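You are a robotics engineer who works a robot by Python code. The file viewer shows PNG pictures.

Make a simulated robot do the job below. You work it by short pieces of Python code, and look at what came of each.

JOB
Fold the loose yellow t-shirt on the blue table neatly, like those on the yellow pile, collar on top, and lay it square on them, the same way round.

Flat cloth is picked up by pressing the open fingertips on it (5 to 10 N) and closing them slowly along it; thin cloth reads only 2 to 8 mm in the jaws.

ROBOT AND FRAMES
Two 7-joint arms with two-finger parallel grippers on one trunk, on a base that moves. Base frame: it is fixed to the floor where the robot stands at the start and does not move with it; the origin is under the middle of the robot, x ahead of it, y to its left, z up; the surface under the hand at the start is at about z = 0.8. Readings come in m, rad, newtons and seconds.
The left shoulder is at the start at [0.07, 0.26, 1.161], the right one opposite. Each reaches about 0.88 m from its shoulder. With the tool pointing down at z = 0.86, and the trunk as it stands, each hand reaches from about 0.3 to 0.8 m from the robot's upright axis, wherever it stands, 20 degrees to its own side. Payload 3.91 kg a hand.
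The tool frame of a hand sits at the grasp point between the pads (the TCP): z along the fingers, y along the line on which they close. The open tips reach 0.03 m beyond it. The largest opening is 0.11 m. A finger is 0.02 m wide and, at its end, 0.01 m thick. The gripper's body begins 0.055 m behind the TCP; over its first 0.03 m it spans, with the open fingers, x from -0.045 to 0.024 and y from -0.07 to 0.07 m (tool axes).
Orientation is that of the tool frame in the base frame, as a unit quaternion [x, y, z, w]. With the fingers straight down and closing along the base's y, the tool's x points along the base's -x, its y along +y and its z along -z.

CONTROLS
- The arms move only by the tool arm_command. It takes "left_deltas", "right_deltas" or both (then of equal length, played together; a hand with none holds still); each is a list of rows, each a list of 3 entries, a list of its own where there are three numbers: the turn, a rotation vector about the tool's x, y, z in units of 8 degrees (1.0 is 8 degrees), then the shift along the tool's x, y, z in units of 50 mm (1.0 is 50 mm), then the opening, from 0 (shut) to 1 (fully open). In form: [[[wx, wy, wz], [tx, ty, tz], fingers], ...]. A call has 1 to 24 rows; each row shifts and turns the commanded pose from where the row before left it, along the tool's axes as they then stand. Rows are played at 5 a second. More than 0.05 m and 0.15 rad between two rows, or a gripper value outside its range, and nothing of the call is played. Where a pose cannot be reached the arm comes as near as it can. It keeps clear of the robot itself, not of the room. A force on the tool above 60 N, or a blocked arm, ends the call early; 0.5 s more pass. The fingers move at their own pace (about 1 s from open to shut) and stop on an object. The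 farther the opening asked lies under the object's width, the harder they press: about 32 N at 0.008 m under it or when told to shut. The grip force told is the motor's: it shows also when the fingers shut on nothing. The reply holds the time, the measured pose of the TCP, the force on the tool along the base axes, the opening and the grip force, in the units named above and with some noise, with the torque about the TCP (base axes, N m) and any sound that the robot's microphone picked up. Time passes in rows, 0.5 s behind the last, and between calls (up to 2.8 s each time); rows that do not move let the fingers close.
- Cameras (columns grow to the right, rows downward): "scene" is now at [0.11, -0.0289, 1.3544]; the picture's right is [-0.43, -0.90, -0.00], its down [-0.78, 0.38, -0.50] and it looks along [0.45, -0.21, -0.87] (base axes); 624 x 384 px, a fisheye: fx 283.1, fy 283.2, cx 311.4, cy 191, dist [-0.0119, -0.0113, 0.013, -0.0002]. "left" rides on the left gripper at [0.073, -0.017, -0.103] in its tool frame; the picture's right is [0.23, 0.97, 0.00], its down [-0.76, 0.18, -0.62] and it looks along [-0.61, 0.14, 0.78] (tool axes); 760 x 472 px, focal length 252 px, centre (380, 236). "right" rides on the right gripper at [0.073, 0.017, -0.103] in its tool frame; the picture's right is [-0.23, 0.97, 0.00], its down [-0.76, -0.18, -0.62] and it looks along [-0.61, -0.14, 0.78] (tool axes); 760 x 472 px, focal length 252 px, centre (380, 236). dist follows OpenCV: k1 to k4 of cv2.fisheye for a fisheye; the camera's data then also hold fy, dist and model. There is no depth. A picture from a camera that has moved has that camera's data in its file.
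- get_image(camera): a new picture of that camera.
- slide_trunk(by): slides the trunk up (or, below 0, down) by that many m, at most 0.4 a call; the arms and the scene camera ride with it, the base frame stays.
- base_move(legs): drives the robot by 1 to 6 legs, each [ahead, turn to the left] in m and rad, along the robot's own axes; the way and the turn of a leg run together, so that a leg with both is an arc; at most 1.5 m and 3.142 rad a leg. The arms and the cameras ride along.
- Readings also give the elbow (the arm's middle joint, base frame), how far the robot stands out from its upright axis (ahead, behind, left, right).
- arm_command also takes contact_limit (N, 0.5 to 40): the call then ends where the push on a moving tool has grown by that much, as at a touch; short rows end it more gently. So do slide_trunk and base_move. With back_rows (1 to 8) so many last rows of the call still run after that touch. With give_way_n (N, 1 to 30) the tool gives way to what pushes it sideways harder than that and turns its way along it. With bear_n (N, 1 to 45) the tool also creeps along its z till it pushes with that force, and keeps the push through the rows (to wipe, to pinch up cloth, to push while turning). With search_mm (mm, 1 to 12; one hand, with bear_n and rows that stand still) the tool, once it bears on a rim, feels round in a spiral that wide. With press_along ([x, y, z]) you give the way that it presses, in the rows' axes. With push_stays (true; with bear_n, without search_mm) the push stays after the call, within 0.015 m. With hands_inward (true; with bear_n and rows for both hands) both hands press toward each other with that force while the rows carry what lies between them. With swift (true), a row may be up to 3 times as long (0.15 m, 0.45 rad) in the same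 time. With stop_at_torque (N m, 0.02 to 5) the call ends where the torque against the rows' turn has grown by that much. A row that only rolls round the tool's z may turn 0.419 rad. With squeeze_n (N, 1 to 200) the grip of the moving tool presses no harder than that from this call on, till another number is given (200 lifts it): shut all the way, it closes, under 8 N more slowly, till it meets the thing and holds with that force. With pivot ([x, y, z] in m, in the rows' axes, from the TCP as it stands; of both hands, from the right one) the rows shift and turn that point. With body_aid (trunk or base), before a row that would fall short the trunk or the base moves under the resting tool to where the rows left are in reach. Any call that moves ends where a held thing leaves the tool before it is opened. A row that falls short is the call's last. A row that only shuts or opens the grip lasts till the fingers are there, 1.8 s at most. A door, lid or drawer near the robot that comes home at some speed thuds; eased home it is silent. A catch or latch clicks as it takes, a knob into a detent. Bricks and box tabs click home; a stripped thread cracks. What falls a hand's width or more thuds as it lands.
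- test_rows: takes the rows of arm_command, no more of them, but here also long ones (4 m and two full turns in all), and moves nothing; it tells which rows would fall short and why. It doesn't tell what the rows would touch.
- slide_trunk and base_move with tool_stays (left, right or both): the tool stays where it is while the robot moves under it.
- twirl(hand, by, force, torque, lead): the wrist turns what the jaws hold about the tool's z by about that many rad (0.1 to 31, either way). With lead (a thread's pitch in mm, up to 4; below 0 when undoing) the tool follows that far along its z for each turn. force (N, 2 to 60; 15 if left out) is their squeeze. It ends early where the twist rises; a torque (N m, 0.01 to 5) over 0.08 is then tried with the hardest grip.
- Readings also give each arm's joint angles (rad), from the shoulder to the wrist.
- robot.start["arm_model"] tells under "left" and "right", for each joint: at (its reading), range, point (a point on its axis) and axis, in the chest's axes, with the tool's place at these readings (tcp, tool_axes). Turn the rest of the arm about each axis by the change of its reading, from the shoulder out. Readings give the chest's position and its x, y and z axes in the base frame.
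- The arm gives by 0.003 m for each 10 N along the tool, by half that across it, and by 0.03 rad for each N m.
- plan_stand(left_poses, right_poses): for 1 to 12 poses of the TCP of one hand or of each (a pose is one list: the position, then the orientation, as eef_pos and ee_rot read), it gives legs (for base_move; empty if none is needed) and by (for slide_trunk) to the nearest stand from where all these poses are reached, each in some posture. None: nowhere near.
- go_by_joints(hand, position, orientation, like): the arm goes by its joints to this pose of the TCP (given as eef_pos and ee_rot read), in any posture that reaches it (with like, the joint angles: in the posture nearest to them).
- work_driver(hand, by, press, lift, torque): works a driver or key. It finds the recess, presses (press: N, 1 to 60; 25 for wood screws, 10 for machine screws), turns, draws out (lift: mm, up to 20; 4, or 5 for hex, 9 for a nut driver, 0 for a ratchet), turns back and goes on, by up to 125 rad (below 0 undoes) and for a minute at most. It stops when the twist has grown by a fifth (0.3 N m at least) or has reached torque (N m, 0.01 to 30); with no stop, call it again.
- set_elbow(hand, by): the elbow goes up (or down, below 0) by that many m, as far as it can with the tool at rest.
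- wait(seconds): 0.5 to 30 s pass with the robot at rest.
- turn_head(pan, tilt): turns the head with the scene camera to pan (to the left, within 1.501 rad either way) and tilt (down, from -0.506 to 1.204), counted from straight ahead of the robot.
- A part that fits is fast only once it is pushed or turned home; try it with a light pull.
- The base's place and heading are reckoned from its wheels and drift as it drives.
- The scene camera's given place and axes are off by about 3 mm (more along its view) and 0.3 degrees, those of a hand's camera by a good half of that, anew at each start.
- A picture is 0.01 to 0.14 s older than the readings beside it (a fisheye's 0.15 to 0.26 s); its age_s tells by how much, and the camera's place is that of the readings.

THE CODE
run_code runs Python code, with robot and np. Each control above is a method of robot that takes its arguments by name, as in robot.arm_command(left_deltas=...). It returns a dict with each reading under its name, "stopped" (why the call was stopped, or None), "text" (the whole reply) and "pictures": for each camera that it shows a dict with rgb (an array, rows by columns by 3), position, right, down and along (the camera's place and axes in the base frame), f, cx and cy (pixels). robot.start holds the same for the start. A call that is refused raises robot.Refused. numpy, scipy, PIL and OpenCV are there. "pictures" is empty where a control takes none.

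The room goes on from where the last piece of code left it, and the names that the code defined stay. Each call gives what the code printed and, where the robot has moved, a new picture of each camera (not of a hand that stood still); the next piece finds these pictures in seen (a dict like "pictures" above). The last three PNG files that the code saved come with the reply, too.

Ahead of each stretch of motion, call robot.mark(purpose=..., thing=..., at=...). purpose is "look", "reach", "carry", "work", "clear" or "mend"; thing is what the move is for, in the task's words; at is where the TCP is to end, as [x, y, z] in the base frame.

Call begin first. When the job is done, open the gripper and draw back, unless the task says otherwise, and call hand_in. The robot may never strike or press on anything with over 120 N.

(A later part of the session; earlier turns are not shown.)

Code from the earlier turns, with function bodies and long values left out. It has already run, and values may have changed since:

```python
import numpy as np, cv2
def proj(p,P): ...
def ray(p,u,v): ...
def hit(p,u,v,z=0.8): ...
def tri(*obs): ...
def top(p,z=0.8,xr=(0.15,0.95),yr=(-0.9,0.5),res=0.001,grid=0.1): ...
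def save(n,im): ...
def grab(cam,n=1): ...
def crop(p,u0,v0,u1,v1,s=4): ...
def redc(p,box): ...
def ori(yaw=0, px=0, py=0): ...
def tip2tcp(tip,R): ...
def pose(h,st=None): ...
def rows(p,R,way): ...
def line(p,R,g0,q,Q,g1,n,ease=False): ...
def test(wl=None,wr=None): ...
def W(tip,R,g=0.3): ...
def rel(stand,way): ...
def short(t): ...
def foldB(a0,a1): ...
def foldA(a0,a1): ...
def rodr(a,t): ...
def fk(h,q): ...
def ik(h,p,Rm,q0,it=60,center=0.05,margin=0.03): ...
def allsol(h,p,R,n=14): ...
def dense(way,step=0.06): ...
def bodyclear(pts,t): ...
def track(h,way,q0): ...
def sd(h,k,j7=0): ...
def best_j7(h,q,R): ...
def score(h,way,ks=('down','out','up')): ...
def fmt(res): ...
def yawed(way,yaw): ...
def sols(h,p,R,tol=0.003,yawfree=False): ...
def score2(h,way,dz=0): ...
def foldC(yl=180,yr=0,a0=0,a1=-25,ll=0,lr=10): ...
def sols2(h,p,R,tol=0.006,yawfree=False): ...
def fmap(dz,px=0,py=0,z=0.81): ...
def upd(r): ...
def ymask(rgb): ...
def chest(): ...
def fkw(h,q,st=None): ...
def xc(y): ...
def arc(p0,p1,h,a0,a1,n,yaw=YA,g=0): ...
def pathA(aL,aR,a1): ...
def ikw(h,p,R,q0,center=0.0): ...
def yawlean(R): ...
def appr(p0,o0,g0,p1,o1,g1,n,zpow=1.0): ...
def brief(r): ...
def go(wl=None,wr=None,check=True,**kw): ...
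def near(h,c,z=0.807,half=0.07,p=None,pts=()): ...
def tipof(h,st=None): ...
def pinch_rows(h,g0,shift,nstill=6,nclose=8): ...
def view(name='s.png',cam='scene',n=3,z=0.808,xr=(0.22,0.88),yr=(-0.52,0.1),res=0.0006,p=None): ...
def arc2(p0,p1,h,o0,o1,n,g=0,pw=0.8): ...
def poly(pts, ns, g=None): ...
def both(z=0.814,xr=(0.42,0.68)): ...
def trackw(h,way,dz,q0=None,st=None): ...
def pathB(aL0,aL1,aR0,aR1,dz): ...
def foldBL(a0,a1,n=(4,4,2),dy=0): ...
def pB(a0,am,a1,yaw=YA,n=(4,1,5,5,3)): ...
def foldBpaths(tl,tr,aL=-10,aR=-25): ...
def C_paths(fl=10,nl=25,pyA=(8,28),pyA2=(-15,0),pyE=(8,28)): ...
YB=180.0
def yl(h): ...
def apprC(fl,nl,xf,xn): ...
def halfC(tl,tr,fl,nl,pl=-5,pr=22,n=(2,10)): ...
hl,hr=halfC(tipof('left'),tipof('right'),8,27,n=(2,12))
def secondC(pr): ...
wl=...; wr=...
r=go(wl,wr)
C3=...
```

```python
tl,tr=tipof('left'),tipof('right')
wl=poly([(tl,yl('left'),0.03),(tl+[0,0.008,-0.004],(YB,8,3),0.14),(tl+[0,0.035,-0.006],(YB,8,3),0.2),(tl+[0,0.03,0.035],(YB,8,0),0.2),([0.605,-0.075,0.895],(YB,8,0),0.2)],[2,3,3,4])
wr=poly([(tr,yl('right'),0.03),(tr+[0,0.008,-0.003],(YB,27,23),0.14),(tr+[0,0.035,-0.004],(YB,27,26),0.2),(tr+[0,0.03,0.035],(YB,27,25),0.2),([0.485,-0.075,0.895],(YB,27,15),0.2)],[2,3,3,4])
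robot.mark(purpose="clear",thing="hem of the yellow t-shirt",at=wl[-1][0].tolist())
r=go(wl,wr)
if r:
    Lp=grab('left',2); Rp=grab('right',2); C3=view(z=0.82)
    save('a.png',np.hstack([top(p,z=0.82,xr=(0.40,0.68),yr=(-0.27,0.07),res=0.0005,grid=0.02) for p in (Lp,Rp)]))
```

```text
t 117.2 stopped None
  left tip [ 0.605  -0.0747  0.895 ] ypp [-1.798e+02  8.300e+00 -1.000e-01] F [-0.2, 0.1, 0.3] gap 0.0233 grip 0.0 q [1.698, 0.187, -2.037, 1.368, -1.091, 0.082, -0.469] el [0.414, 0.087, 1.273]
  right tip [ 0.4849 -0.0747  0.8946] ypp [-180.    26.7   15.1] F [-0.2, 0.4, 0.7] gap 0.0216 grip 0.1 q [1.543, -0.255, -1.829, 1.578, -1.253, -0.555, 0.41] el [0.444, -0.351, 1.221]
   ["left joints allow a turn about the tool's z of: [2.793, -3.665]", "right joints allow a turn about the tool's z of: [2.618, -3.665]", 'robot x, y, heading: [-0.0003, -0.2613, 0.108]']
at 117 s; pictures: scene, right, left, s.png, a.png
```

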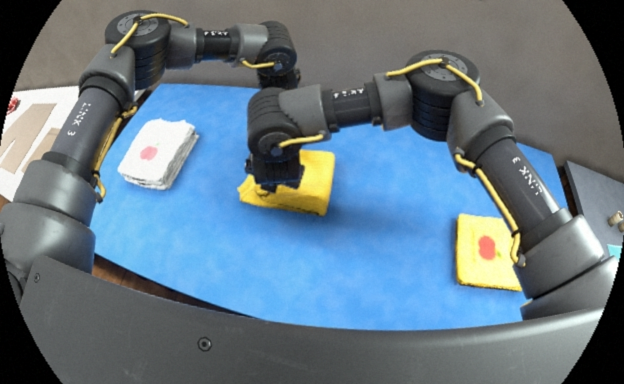

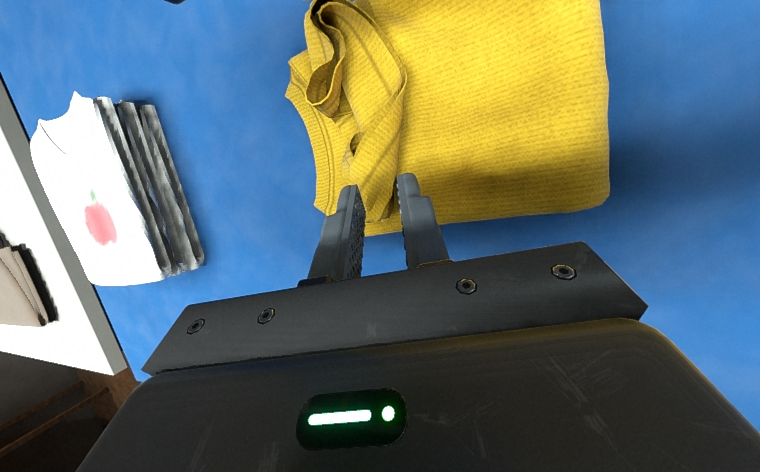

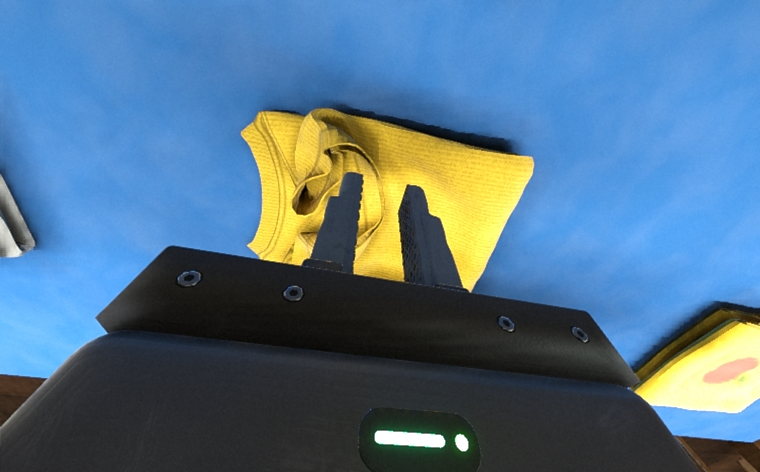

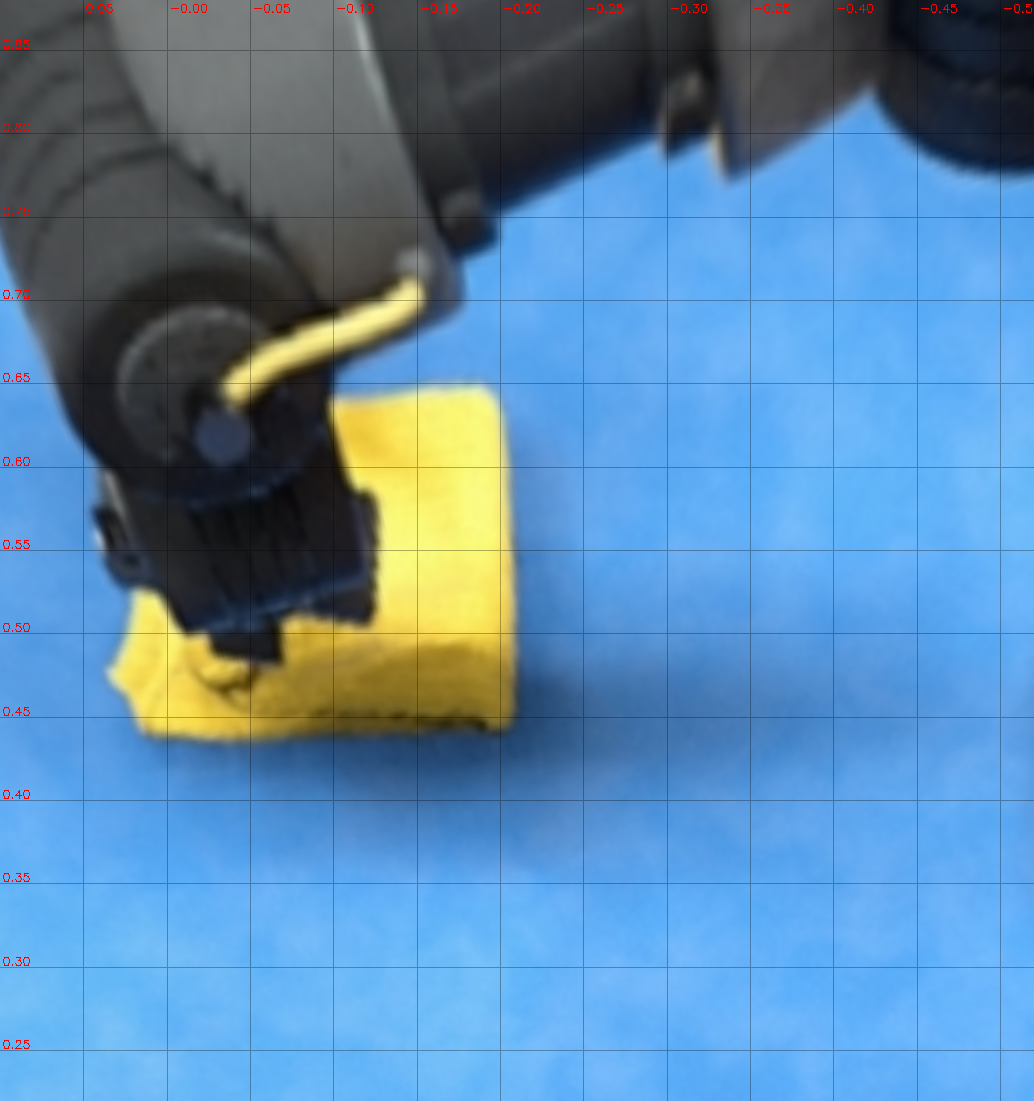

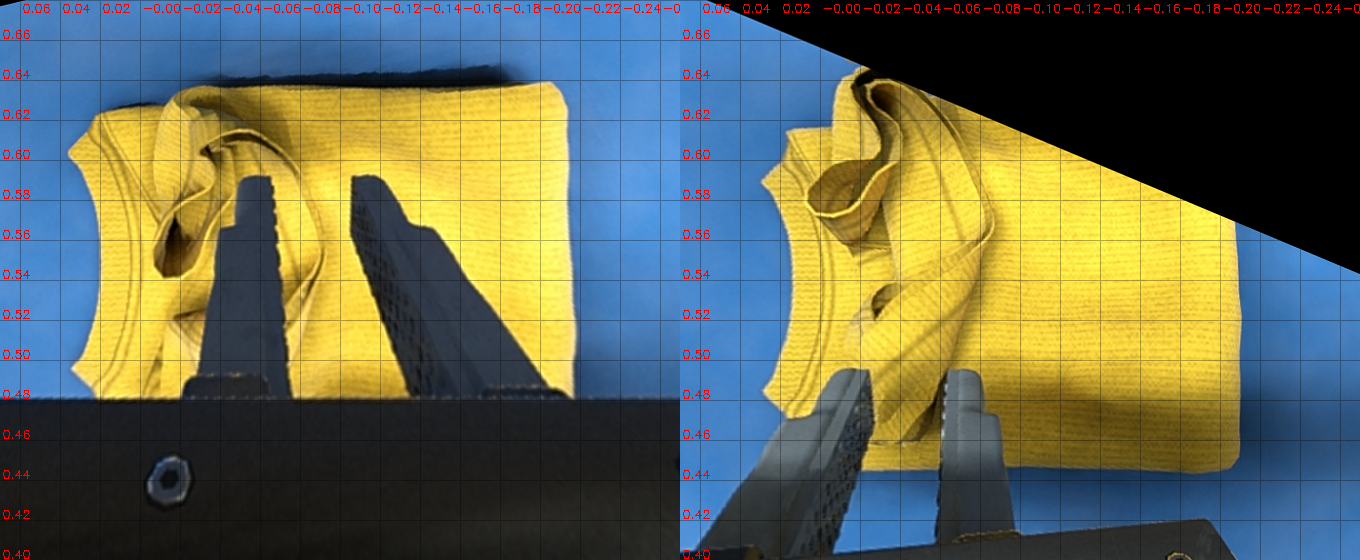

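```python
def strokeC(xf,xn,fl,nl):
    wl=poly([(tipof('left'),yl('left'),0.2),([xf,-0.112,0.862],(YB,fl,0),0.1),([xf,-0.112,0.832],(YB,fl,0),0.1),([xf,-0.05,0.830],(YB,fl,3),0.1),([xf,0.04,0.828],(YB,fl,5),0.1),([xf+0.005,0.045,0.87],(YB,fl,3),0.2),([0.603,-0.03,0.90],(YB,6,0),0.3)],[3,2,4,7,3,4])
    wr=poly([(tipof('right'),yl('right'),0.2),([xn,-0.112,0.868],(YB,nl,12),0.1),([xn,-0.112,0.838],(YB,nl,12),0.1),([xn,-0.05,0.837],(YB,nl,20),0.1),([xn,0.04,0.837],(YB,nl,33),0.1),([xn,0.045,0.878],(YB,nl,34),0.2),([0.487,-0.03,0.90],(YB,29,22),0.3)],[3,2,4,7,3,4])
    return wl,wr
for a in [(0.59,0.50,0,36),(0.595,0.497,2,34),(0.60,0.493,4,31),(0.605,0.487,8,27)]:
    wl,wr=strokeC(*a); t=test(wl,wr); print(a,short(t))
    if 'every row' in t: break
robot.mark(purpose="work",thing="smooth the hem of the yellow t-shirt",at=wl[-1][0].tolist())
r=go(wl,wr)
if r:
    Lp=grab('left',2); Rp=grab('right',2); C3=view(z=0.82)
    save('a.png',np.hstack([top(p,z=0.82,xr=(0.40,0.68),yr=(-0.27,0.07),res=0.0005,grid=0.02) for p in (Lp,Rp)]))
```

```text
(0.59, 0.5, 0, 36) every row is in reach
t 122.4 stopped None
  left tip [ 0.6029 -0.0299  0.8999] ypp [ 1.799e+02  5.800e+00 -1.000e-01] F [-0.1, 0.1, 0.0] gap 0.0334 grip 0.1 q [1.717, 0.262, -2.068, 1.361, -1.091, 0.147, -0.555] el [0.406, 0.115, 1.28]
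  right tip [ 0.4874 -0.0301  0.9002] ypp [179.8  29.3  21.8] F [-0.3, -0.1, 0.3] gap 0.0329 grip 0.1 q [1.272, -0.255, -1.511, 1.452, -1.365, -0.88, 0.175] el [0.428, -0.352, 1.136]
   ["left joints allow a turn about the tool's z of: [2.618, -3.665]", "right joints allow a turn about the tool's z of: [2.967, -3.491]", 'robot x, y, heading: [-0.0003, -0.2613, 0.108]']
at 122 s; pictures: scene, right, left, s.png, a.png
```

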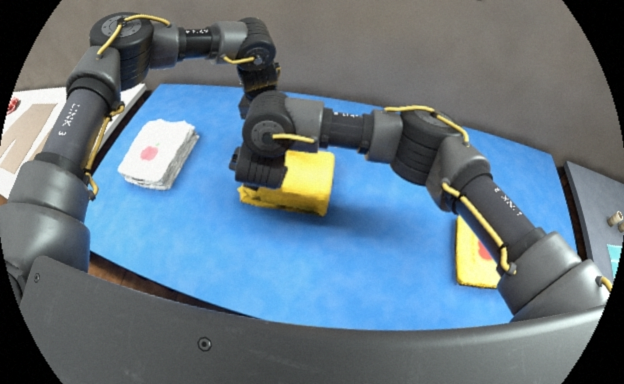

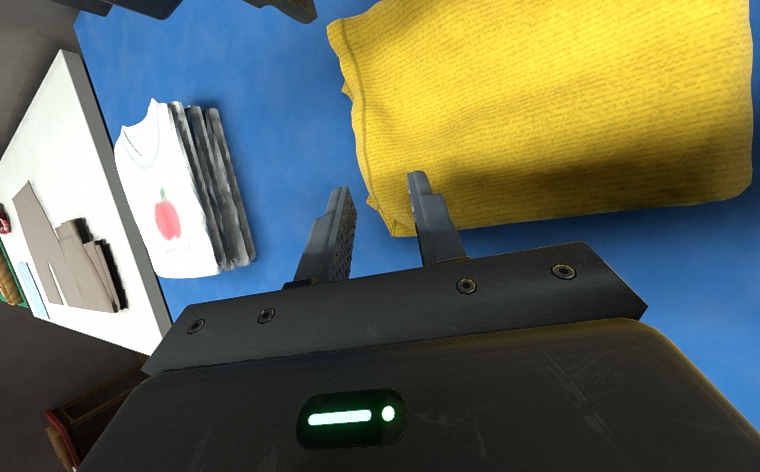

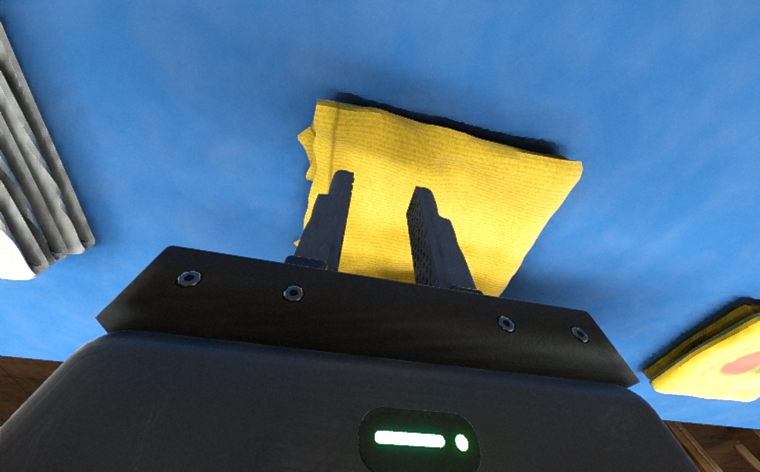

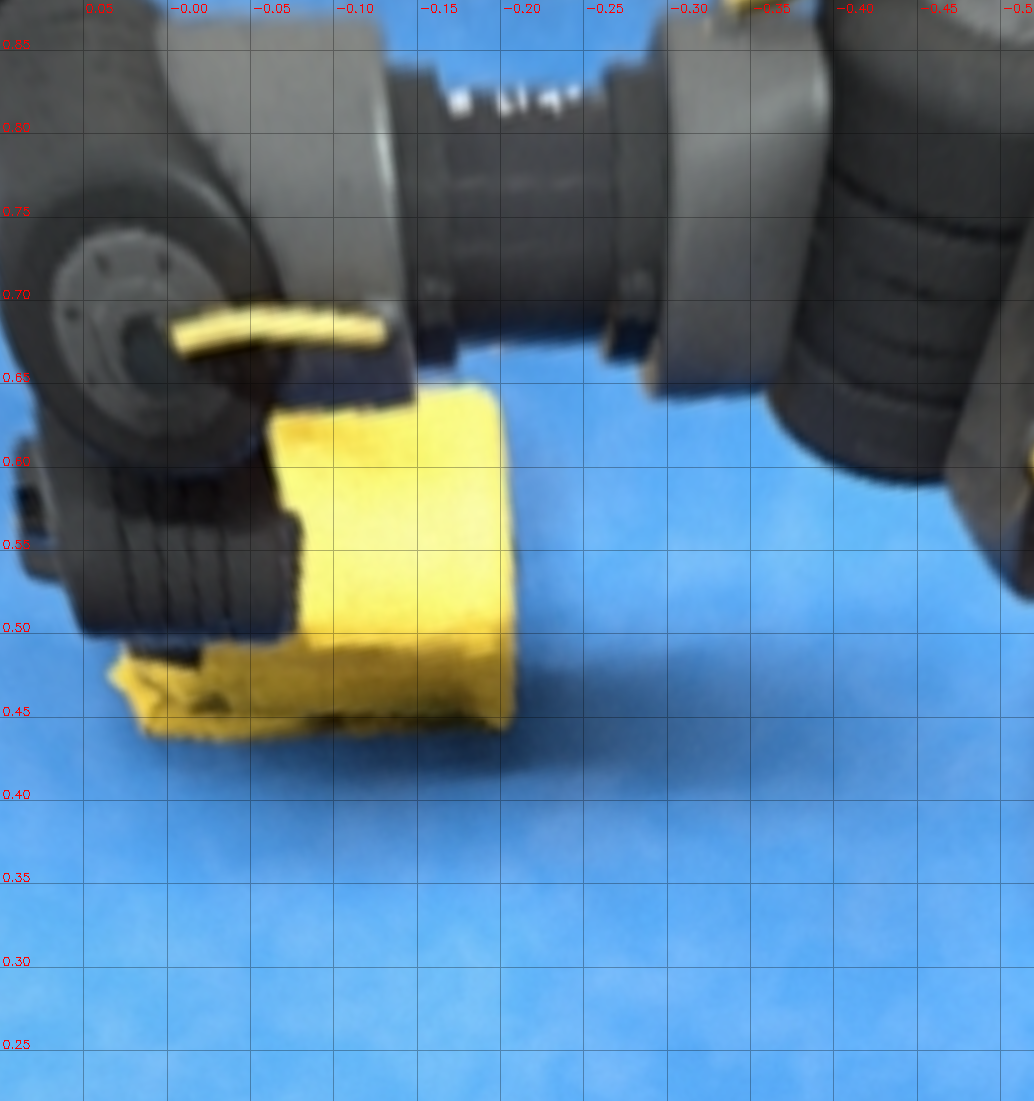

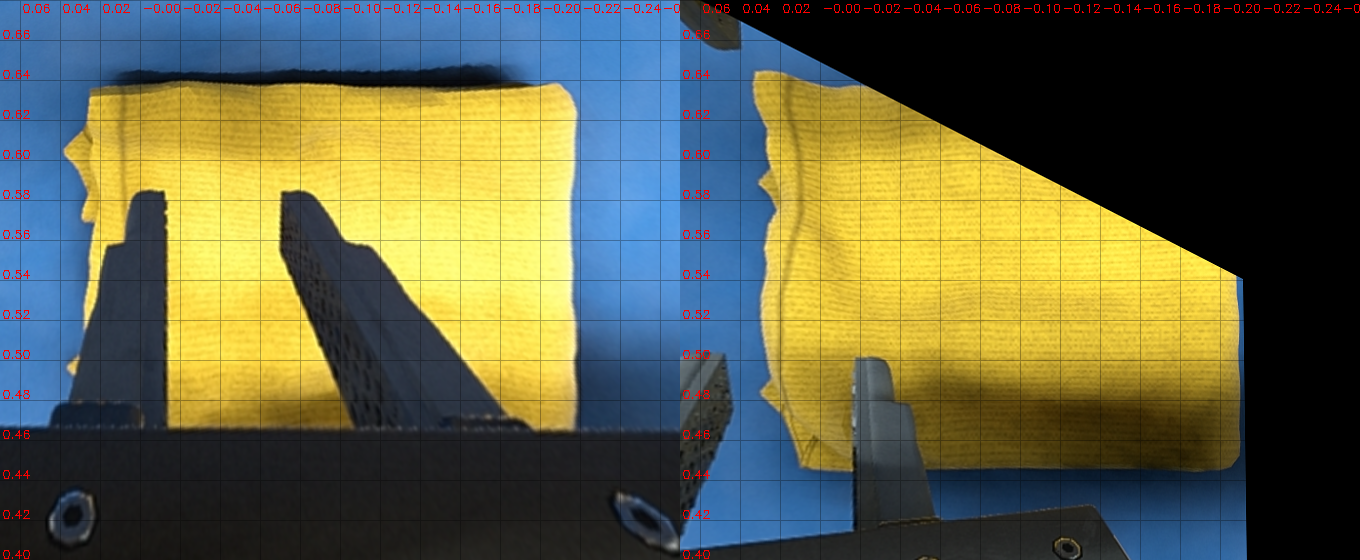

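```python
c0=chest()
def D_paths(fl=6,nl=26,py=-35,y0=-0.835):
    XF,XN=0.603,0.489
    PL=poly([(tipof('left'),yl('left'),.3),([XF,-0.2,0.85],(YB,fl,4),.4),([XF,-0.2,0.809],(YB,fl,4),.4),([XF,-0.17,0.95],(YB,fl,0),0),([XF,-0.17,1.09],(YB,fl,0),0)],[3,1,3,3])
    PR=poly([(tipof('right'),yl('right'),.3),([XN,-0.2,0.85],(YB,nl,4),.4),([XN,-0.2,0.812],(YB,nl,4),.4),([XN,-0.17,0.95],(YB,nl,0),0),([XN,-0.17,1.09],(YB,nl,0),0)],[3,1,3,3])
    dx=-0.122
    QL=poly([([XF+dx,y0,1.09],(YB,fl,-20),0),([XF+dx,y0+0.001,1.09],(YB,fl,-20),0),([XF+dx,-0.77,1.03],(YB,fl,-22),0),([XF+dx,-0.57,0.85],(YB,fl,py),0),([XF+dx,-0.52,0.85],(YB,fl,py),0)],[1,1,5,2])
    QR=poly([([XN+dx,y0,1.09],(YB,nl,-15),0),([XN+dx,y0+0.001,1.09],(YB,nl,-15),0),([XN+dx,-0.77,1.03],(YB,nl,-18),0),([XN+dx,-0.57,0.85],(YB,nl,py),0),([XN+dx,-0.52,0.85],(YB,nl,py),0)],[1,1,5,2])
    return PL,PR,QL,QR
PL,PR,QL,QR=D_paths()
print(short(test(PL,PR)))
for h,w in [('left',PL),('right',PR)]:
    qs,E,M,C,Z=trackw(h,w,c0[3]); print(h,'e%.3f m%.2f c%.2f'%(E,M,C),qs[-1].round(2))
for dz in [0.08,0.16]:
    for hd in [-38,-42,-46]:
        for py in [-25,-35]:
            PL,PR,QL,QR=D_paths(py=py)
            print(dz,hd,py,'L',fmt(score2('left',rel((c0[0],c0[1],hd,dz),QL),dz)[:1]),' R',fmt(score2('right',rel((c0[0],c0[1],hd,dz),QR),dz)[:1]))
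```

```text
every row is in reach
left e0.000 m0.17 c0.12 [ 2.1  -0.08 -2.12  1.24 -1.14  0.59 -0.35]
right e0.000 m0.14 c0.09 [ 2.27 -0.2  -1.94  1.85 -1.15  0.14  0.55]
0.08 -38 -25 L NONE 9.000  R  e0.001 m0.03 c0.11 z1.23 j3 -2.3..-2.0 j7 -1.1..0.1
0.08 -38 -35 L NONE 9.000  R NONE 0.045
0.08 -42 -25 L NONE 9.000  R NONE 0.005
0.08 -42 -35 L NONE 9.000  R NONE 0.050
0.08 -46 -25 L  e0.000 m0.03 c0.05 z0.88 j3 -0.1..0.1 j7 -2.4..-1.1  R NONE 0.010
0.08 -46 -35 L  e0.000 m0.03 c0.03 z0.89 j3 -0.1..0.1 j7 -2.8..-1.1  R NONE 0.054
0.16 -38 -25 L NONE 9.000  R  e0.000 m0.06 c0.11 z1.22 j3 -2.2..-1.9 j7 -1.1..-0.1
0.16 -38 -35 L NONE 9.000  R NONE 0.032
0.16 -42 -25 L NONE 9.000  R  e0.000 m0.06 c0.10 z1.21 j3 -2.2..-1.9 j7 -1.2..-0.3
0.16 -42 -35 L NONE 9.000  R NONE 0.033
0.16 -46 -25 L  e0.000 m0.07 c0.03 z0.97 j3 -0.2..0.3 j7 -2.0..-1.1  R  e0.000 m0.06 c0.10 z1.19 j3 -2.1..-1.9 j7 -1.2..-0.4
0.16 -46 -35 L  e0.001 m0.03 c0.11 z1.15 j3 -2.5..-1.6 j7 -0.1..0.6  R  e0.000 m0.03 c0.08 z1.02 j3 -2.2..-0.3 j7 2.2..3.0
at 122 s; pictures: scene
```

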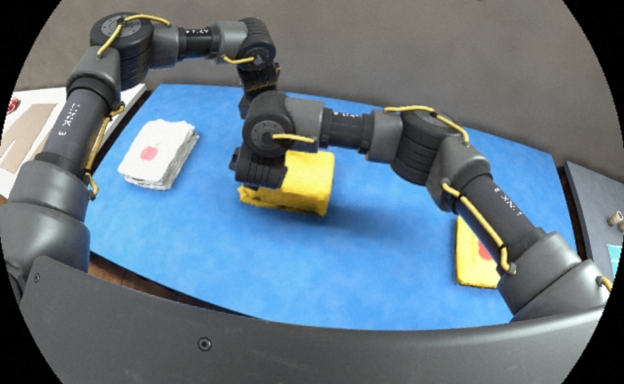

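```python
def Q2(fl=6,nl=26,p0=(-28,-15),pm=(-28,-18),pe=(-35,-33),ym=-0.69):
    XF,XN=0.481,0.367; zm=0.85+(-0.57-ym)*0.9
    f=lambda X,l,i:(poly([([X,-0.835,1.09],(YB,l,p0[i]),0),([X,-0.834,1.09],(YB,l,p0[i]),0),([X,-0.77,1.03],(YB,l,p0[i]),0),([X,ym,zm],(YB,l,pm[i]),0)],[1,1,2]),
                    poly([([X,ym,zm],(YB,l,pm[i]),0),([X,ym+0.001,zm],(YB,l,pm[i]),0),([X,-0.57,0.85],(YB,l,pe[i]),0),([X,-0.52,0.85],(YB,l,pe[i]),0)],[1,3,2]))
    return f(XF,fl,0),f(XN,nl,1)
(L1,L2),(R1,R2)=Q2()
for dz in [0.08,0.15]:
    for hd in [-48,-52,-56]:
        print(dz,hd,'L',fmt(score2('left',rel((c0[0],c0[1],hd,dz),L1),dz)[:1]),' R',fmt(score2('right',rel((c0[0],c0[1],hd,dz),R1),dz)[:1]))
    for hd in [-28,-32,-36]:
        print(dz,hd,'L',fmt(score2('left',rel((c0[0],c0[1],hd,dz),L2),dz)[:1]),' R',fmt(score2('right',rel((c0[0],c0[1],hd,dz),R2),dz)[:1]))
```

```text
0.08 -48 L  e0.000 m0.27 c0.12 z1.27 j3 -1.9..-1.8 j7 0.3..0.6  R  e0.000 m0.38 c0.15 z1.32 j3 -2.0..-1.9 j7 -1.2..-0.7
0.08 -52 L  e0.000 m0.41 c0.14 z1.28 j3 -1.9..-1.9 j7 0.4..0.6  R  e0.000 m0.39 c0.15 z1.31 j3 -1.9..-1.9 j7 -1.2..-0.8
0.08 -56 L  e0.000 m0.42 c0.15 z1.28 j3 -1.9..-1.9 j7 0.5..0.7  R  e0.000 m0.36 c0.14 z1.30 j3 -1.9..-1.9 j7 -1.3..-0.9
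0.08 -28 L  e0.000 m0.24 c0.13 z1.12 j3 -1.7..-1.6 j7 0.1..0.2  R NONE 0.025
0.08 -32 L  e0.000 m0.34 c0.14 z1.13 j3 -1.7..-1.6 j7 0.1..0.3  R NONE 0.029
0.08 -36 L  e0.000 m0.44 c0.15 z1.13 j3 -1.8..-1.7 j7 0.1..0.4  R NONE 0.034
0.15 -48 L  e0.000 m0.30 c0.13 z1.27 j3 -1.8..-1.8 j7 0.2..0.4  R  e0.000 m0.39 c0.16 z1.31 j3 -2.0..-1.9 j7 -1.2..-0.9
0.15 -52 L  e0.000 m0.43 c0.15 z1.28 j3 -1.8..-1.8 j7 0.3..0.5  R  e0.000 m0.40 c0.15 z1.30 j3 -1.9..-1.9 j7 -1.3..-0.9
0.15 -56 L  e0.000 m0.44 c0.16 z1.28 j3 -1.8..-1.8 j7 0.4..0.5  R  e0.000 m0.38 c0.14 z1.30 j3 -1.9..-1.8 j7 -1.3..-1.0
0.15 -28 L  e0.000 m0.23 c0.12 z1.12 j3 -1.6..-1.5 j7 -0.2..-0.0  R NONE 0.019
0.15 -32 L  e0.000 m0.34 c0.14 z1.12 j3 -1.6..-1.5 j7 -0.2..0.0  R NONE 0.022
0.15 -36 L  e0.000 m0.44 c0.15 z1.13 j3 -1.6..-1.5 j7 -0.2..0.2  R NONE 0.025
at 122 s; pictures: none, as the robot has not moved
```

```python
for dz in [0.08,0.15]:
  for fl,nl in [(6,26),(0,19),(-6,13)]:
    for peR in [-15,-22,-30]:
        (L1,L2),(R1,R2)=Q2(fl,nl,pm=(-28,-15),pe=(-35,peR))
        s='%.2f %d %d peR %d '%(dz,fl,nl,peR)
        for hd in [-32,-40,-47]:
            a=score2('left',rel((c0[0],c0[1],hd,dz),L2 if hd>-45 else L1+L2),dz)[0]; b=score2('right',rel((c0[0],c0[1],hd,dz),R2 if hd>-45 else R1+R2),dz)[0]
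            s+='| %d: L e%.3f m%.2f R e%.3f m%.2f c%.2f '%(hd,min(a[1],1),a[2],min(b[1],1),b[2],b[3])
        print(s)
```

```text
0.08 6 26 peR -15 | -32: L e0.000 m0.34 R e0.000 m0.21 c0.13 | -40: L e0.000 m0.48 R e0.000 m0.16 c0.12 | -47: L e0.000 m0.23 R e0.000 m0.11 c0.11 
0.08 6 26 peR -22 | -32: L e0.000 m0.34 R e0.000 m0.07 c0.11 | -40: L e0.000 m0.48 R e0.000 m0.03 c0.11 | -47: L e0.000 m0.23 R e0.000 m0.03 c0.11 
0.08 6 26 peR -30 | -32: L e0.000 m0.34 R e0.016 m0.03 c0.11 | -40: L e0.000 m0.48 R e0.025 m0.03 c0.11 | -47: L e0.000 m0.23 R e0.033 m0.03 c0.11 
0.08 0 19 peR -15 | -32: L e0.000 m0.36 R e0.000 m0.22 c0.13 | -40: L e0.000 m0.52 R e0.000 m0.14 c0.12 | -47: L e0.000 m0.24 R e0.000 m0.07 c0.11 
0.08 0 19 peR -22 | -32: L e0.000 m0.36 R e0.000 m0.09 c0.11 | -40: L e0.000 m0.52 R e0.000 m0.03 c0.11 | -47: L e0.000 m0.24 R e0.006 m0.03 c0.11 
0.08 0 19 peR -30 | -32: L e0.000 m0.36 R e0.009 m0.03 c0.11 | -40: L e0.000 m0.52 R e0.026 m0.03 c0.11 | -47: L e0.000 m0.24 R e0.042 m0.03 c0.11 
0.08 -6 13 peR -15 | -32: L e0.000 m0.36 R e0.000 m0.22 c0.13 | -40: L e0.000 m0.55 R e0.000 m0.12 c0.12 | -47: L e0.000 m0.25 R e0.000 m0.03 c0.11 
0.08 -6 13 peR -22 | -32: L e0.000 m0.36 R e0.000 m0.10 c0.11 | -40: L e0.000 m0.55 R e0.000 m0.03 c0.11 | -47: L e0.000 m0.25 R e0.015 m0.03 c0.11 
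0.08 -6 13 peR -30 | -32: L e0.000 m0.36 R e0.006 m0.03 c0.11 | -40: L e0.000 m0.55 R e0.030 m0.03 c0.11 | -47: L e0.000 m0.25 R e0.052 m0.03 c0.11 
0.15 6 26 peR -15 | -32: L e0.000 m0.34 R e0.000 m0.19 c0.13 | -40: L e0.000 m0.50 R e0.000 m0.20 c0.12 | -47: L e0.000 m0.26 R e0.000 m0.21 c0.12 
0.15 6 26 peR -22 | -32: L e0.000 m0.34 R e0.000 m0.10 c0.12 | -40: L e0.000 m0.50 R e0.000 m0.10 c0.11 | -47: L e0.000 m0.26 R e0.000 m0.09 c0.10 
0.15 6 26 peR -30 | -32: L e0.000 m0.34 R e0.009 m0.03 c0.10 | -40: L e0.000 m0.50 R e0.014 m0.03 c0.10 | -47: L e0.000 m0.26 R e0.000 m0.03 c0.09 
0.15 0 19 peR -15 | -32: L e0.000 m0.35 R e0.000 m0.22 c0.13 | -40: L e0.000 m0.54 R e0.000 m0.20 c0.12 | -47: L e0.000 m0.27 R e0.000 m0.13 c0.11 
0.15 0 19 peR -22 | -32: L e0.000 m0.35 R e0.000 m0.14 c0.12 | -40: L e0.000 m0.54 R e0.000 m0.08 c0.11 | -47: L e0.000 m0.27 R e0.000 m0.03 c0.10 
0.15 0 19 peR -30 | -32: L e0.000 m0.35 R e0.005 m0.03 c0.10 | -40: L e0.000 m0.54 R e0.018 m0.03 c0.10 | -47: L e0.000 m0.27 R e0.029 m0.03 c0.10 
0.15 -6 13 peR -15 | -32: L e0.000 m0.34 R e0.000 m0.23 c0.13 | -40: L e0.000 m0.57 R e0.000 m0.15 c0.12 | -47: L e0.000 m0.26 R e0.000 m0.07 c0.11 
0.15 -6 13 peR -22 | -32: L e0.000 m0.34 R e0.000 m0.13 c0.12 | -40: L e0.000 m0.57 R e0.000 m0.04 c0.11 | -47: L e0.000 m0.26 R e0.007 m0.03 c0.10 
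0.15 -6 13 peR -30 | -32: L e0.000 m0.34 R e0.004 m0.03 c0.10 | -40: L e0.000 m0.57 R e0.013 m0.03 c0.09 | -47: L e0.000 m0.26 R e0.041 m0.03 c0.10
at 122 s; pictures: none, as the robot has not moved
```

```python
XF,XN=0.603,0.489
wl=poly([(tipof('left'),yl('left'),.3),([XF,-0.15,0.885],(YB,6,3),.36),([XF,-0.196,0.858],(YB,6,4),.36)],[6,4])
wr=poly([(tipof('right'),yl('right'),.3),([XN-0.003,-0.15,0.887],(YB,26,9),.36),([XN-0.003,-0.196,0.86],(YB,26,4),.36)],[6,4])
robot.mark(purpose="reach",thing="fold of the folded yellow t-shirt",at=wl[-1][0].tolist())
r=go(wl,wr)
if r:
    Lp=grab('left',2); Rp=grab('right',2); C3=view(z=0.815)
    ss=(-0.03,-0.02,0.02,0.03)
    a=near('left',(0.59,-0.2),z=0.815,p=Lp,pts=[(XF,-0.196+s) for s in ss]); b=near('right',(0.49,-0.2),z=0.815,p=Rp,pts=[(XN-0.008,-0.196+s) for s in ss])
    save('a.png',np.hstack([a[:560,:560],b[:560,:560]]))
```

```text
t 125.4 stopped None
  left tip [ 0.6029 -0.1965  0.8574] ypp [180.    6.1   4. ] F [-0.3, -0.3, 0.3] gap 0.0394 grip 0.0 q [1.602, -0.194, -2.093, 1.005, -1.15, 0.173, -0.429] el [0.42, -0.055, 1.236]
  right tip [ 0.4861 -0.1955  0.8594] ypp [-179.9   26.     4.1] F [-0.4, 0.1, 0.2] gap 0.0389 grip 0.0 q [1.618, -0.15, -2.051, 1.81, -1.246, -0.497, 0.531] el [0.46, -0.39, 1.243]
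   ["left joints allow a turn about the tool's z of: [2.793, -3.665]", "right joints allow a turn about the tool's z of: [2.443, -3.316]", 'robot x, y, heading: [-0.0003, -0.2613, 0.108]']
at 125 s; pictures: scene, right, left, s.png, a.png
```

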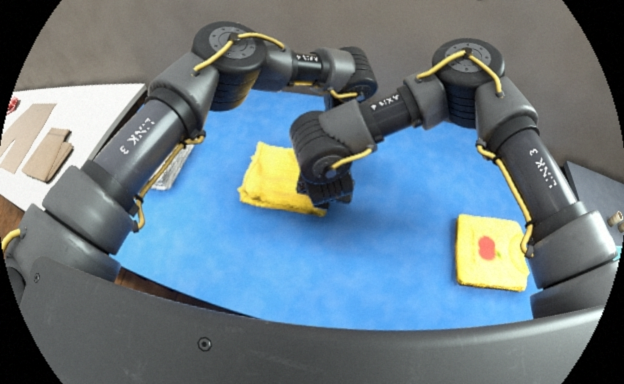

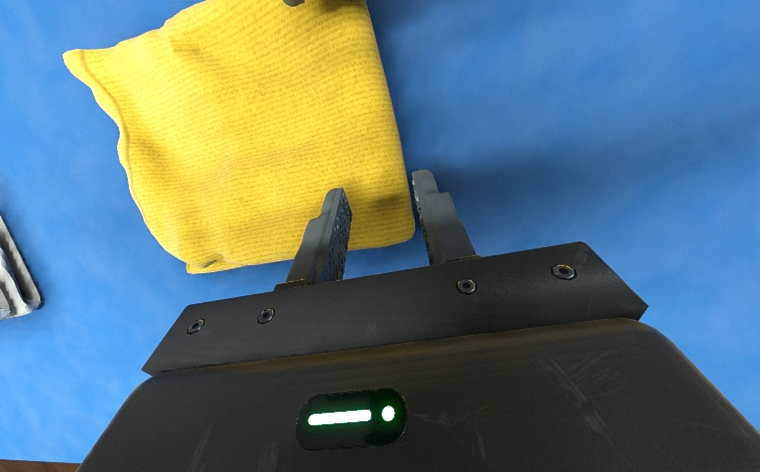

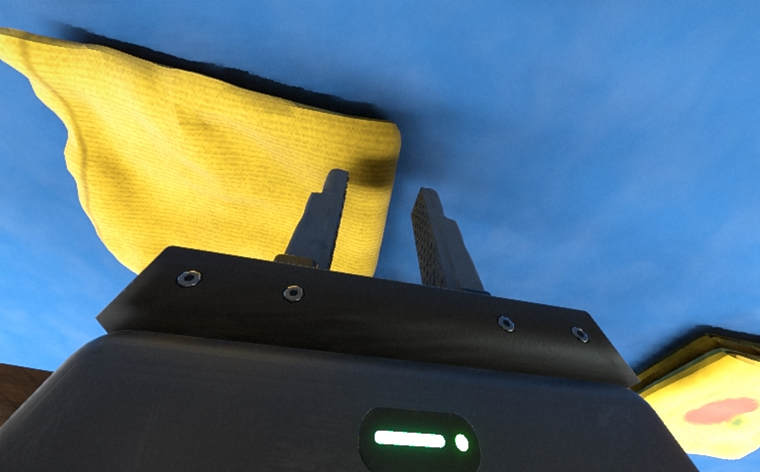

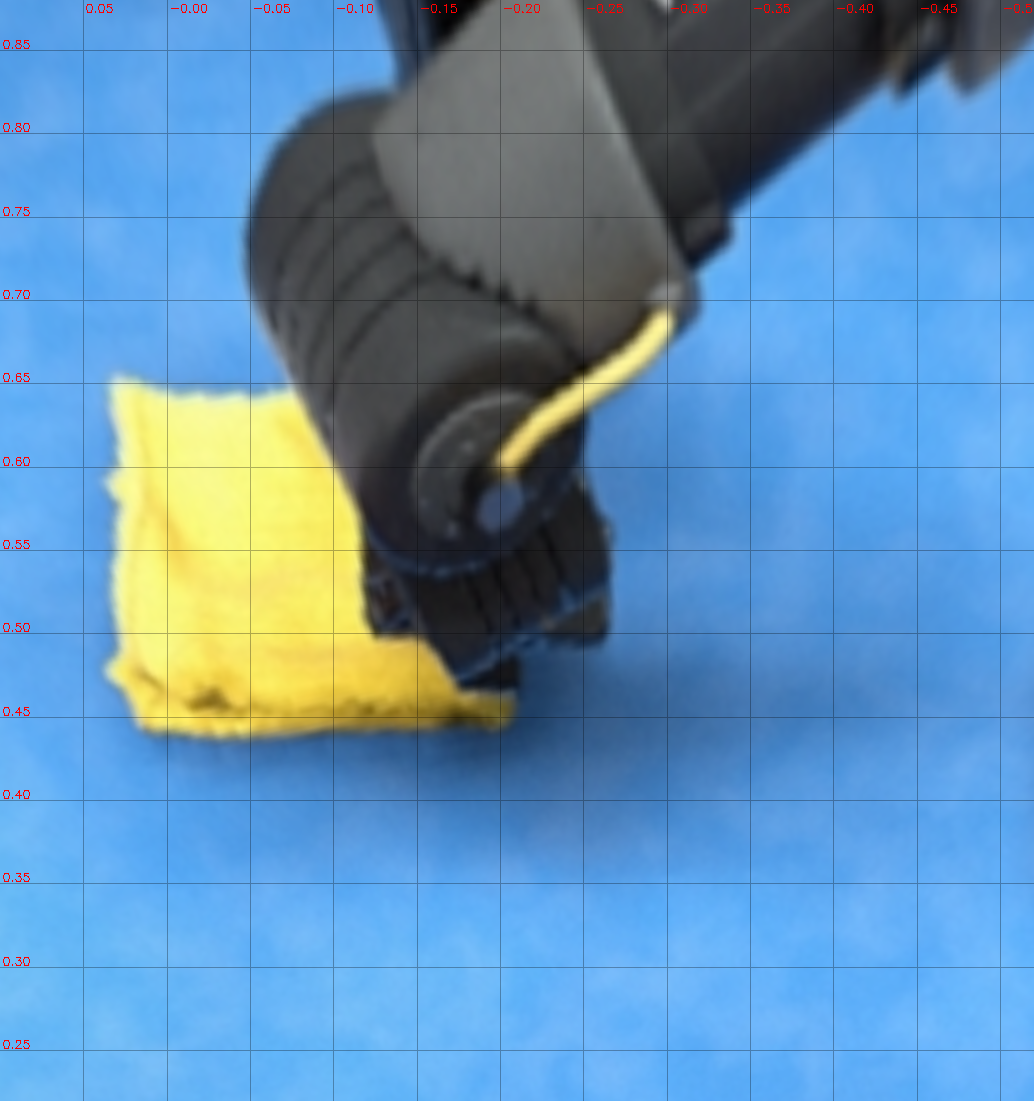

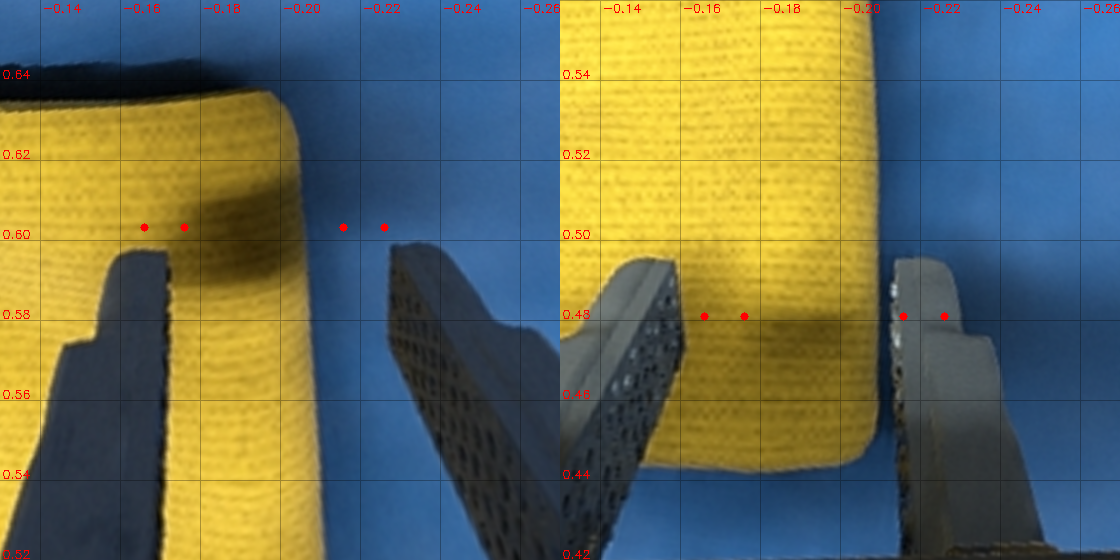

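```python
RL,RR=ori(YB,6,4),ori(YB,26,4)
dl=line(*pose('left'),0.36,tip2tcp([0.600,-0.193,0.819],RL),RL,0.36,5); dr=line(*pose('right'),0.36,tip2tcp([0.480,-0.197,0.822],RR),RR,0.36,5)
robot.mark(purpose="reach",thing="fold of the folded yellow t-shirt",at=tip2tcp([0.601,-0.178,0.808],RL).tolist())
r=go(dl,dr)
if r:
    r=go(pinch_rows('left',0.36,[0,0.016,0],nstill=8,nclose=9),pinch_rows('right',0.36,[0,0.016,0],nstill=8,nclose=9),check=False,bear_n=7,squeeze_n=22)
    Lp=grab('left',2); Rp=grab('right',2)
    save('a.png',np.hstack([crop(Lp,280,90,480,280,3.5),crop(Rp,280,90,480,280,3.5)]))
```

```text
t 126.8 stopped None
  left tip [ 0.5999 -0.1927  0.8193] ypp [180.    6.1   4. ] F [-0.3, -0.4, 0.2] gap 0.0394 grip 0.1 q [1.531, -0.201, -2.126, 0.962, -1.105, 0.141, -0.447] el [0.418, -0.057, 1.209]
  right tip [ 0.4805 -0.1971  0.8221] ypp [-179.9   26.     4.1] F [-0.3, 0.2, 0.3] gap 0.0389 grip 0.1 q [1.538, -0.161, -2.101, 1.761, -1.208, -0.564, 0.501] el [0.458, -0.387, 1.212]
   ["left joints allow a turn about the tool's z of: [2.793, -3.84]", "right joints allow a turn about the tool's z of: [2.618, -3.665]", 'robot x, y, heading: [-0.0003, -0.2613, 0.108]']
t 131.4 stopped None
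  left tip [ 0.6013 -0.1775  0.8082] ypp [179.9   6.2   4.2] F [-0.7, -2.1, 6.4] gap 0.0065 grip 25.0 q [1.511, -0.173, -2.138, 0.963, -1.086, 0.127, -0.469] el [0.419, -0.047, 1.201]
  right tip [ 0.4858 -0.1811  0.8111] ypp [180.   26.    3.5] F [0.4, -1.2, 5.7] gap 0.0067 grip 18.3 q [1.508, -0.195, -2.103, 1.662, -1.189, -0.548, 0.443] el [0.452, -0.375, 1.201]
   ["left joints allow a turn about the tool's z of: [2.793, -3.84]", "right joints allow a turn about the tool's z of: [2.618, -3.665]", 'robot x, y, heading: [-0.0003, -0.2613, 0.108]']
at 132 s; pictures: scene, right, left, a.png
```

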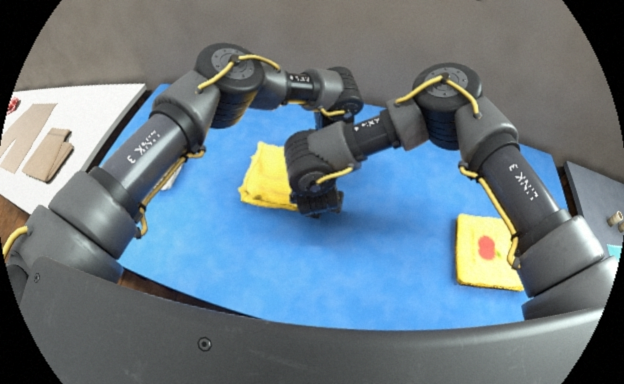

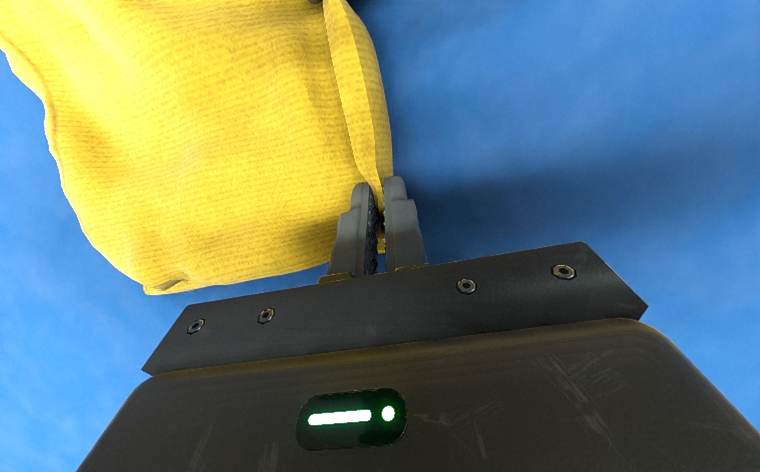

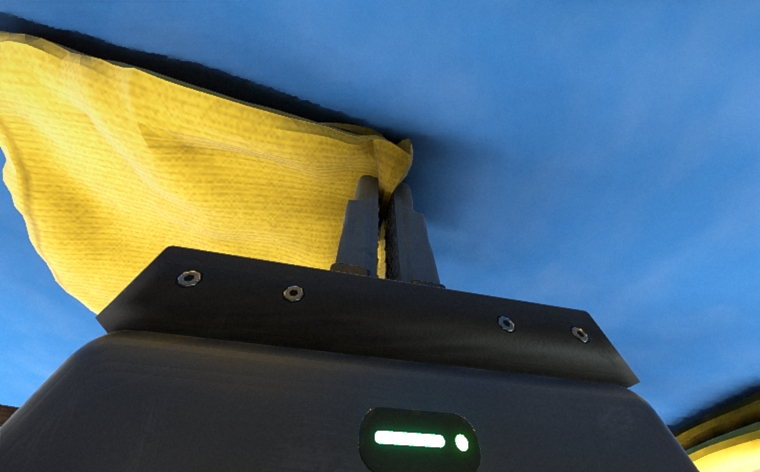

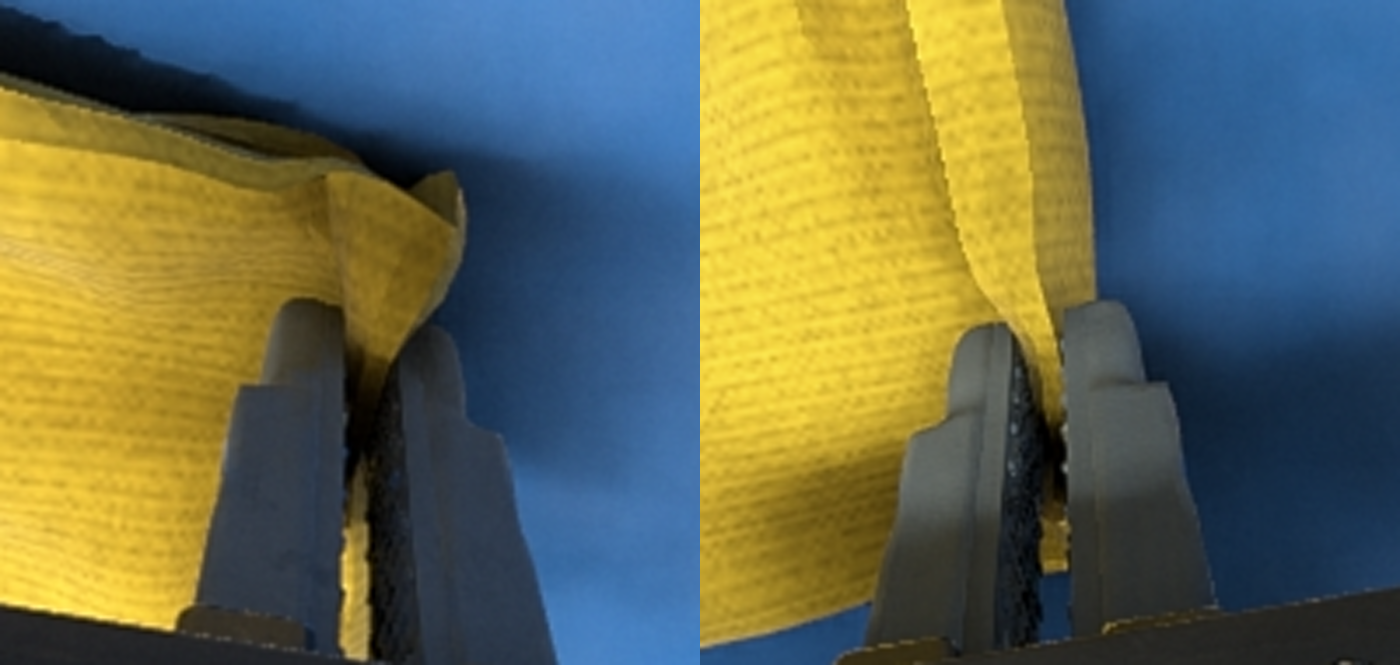

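```python
tl,tr=tipof('left'),tipof('right')
wl=poly([(tl,yl('left'),0),(tl+[0,0.005,0.02],(YB,6,3),0),([0.601,-0.135,0.93],(YB,6,0),0),([0.601,-0.14,1.025],(YB,6,0),0)],[3,7,6])
wr=poly([(tr,yl('right'),0),(tr+[0,0.005,0.02],(YB,26,3),0),([0.485,-0.137,0.933],(YB,26,0),0),([0.485,-0.14,1.028],(YB,26,0),0)],[3,7,6])
robot.mark(purpose="carry",thing="folded yellow t-shirt",at=(wl[-1][0]+[0,0,0.07]).tolist())
r=go(wl,wr)
if r and not r['stopped']:
    r=upd(robot.slide_trunk(by=0.07)); brief(r)
    C4=grab('scene',2); save('a.png',crop(C4,200,80,420,280,5))
```

```text
t 135.3 stopped None
  left tip [ 0.6022 -0.1372  1.022 ] ypp [-179.8    5.7   -0.2] F [-0.8, 0.3, -0.5] gap 0.0062 grip 24.3 q [1.929, 0.042, -1.997, 1.304, -1.222, 0.36, -0.403] el [0.404, 0.031, 1.359]
  right tip [ 0.4854 -0.1402  1.0254] ypp [-179.8   25.9    0.4] F [0.5, 0.5, 0.2] gap 0.0062 grip 18.0 q [2.051, -0.278, -1.906, 1.745, -1.264, -0.012, 0.539] el [0.405, -0.348, 1.394]
   ["left joints allow a turn about the tool's z of: [2.967, -3.491]", "right joints allow a turn about the tool's z of: [2.443, -1.745]", 'robot x, y, heading: [-0.0003, -0.2613, 0.108]']
t 136.8 stopped None
  left tip [ 0.6027 -0.1377  1.0906] ypp [-179.8    5.7   -0.2] F [-0.6, -0.4, 0.0] gap 0.0062 grip 24.2 q [1.923, 0.042, -1.995, 1.304, -1.222, 0.356, -0.403] el [0.404, 0.03, 1.429]
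  right tip [ 0.4861 -0.1398  1.0948] ypp [-179.8   25.9    0.4] F [0.6, 0.0, 0.1] gap 0.0062 grip 17.5 q [2.049, -0.279, -1.911, 1.744, -1.26, -0.014, 0.539] el [0.405, -0.347, 1.465]
   ['robot x, y, heading: [-0.0003, -0.2613, 0.108]']
at 137 s; pictures: scene, right, left, a.png
```

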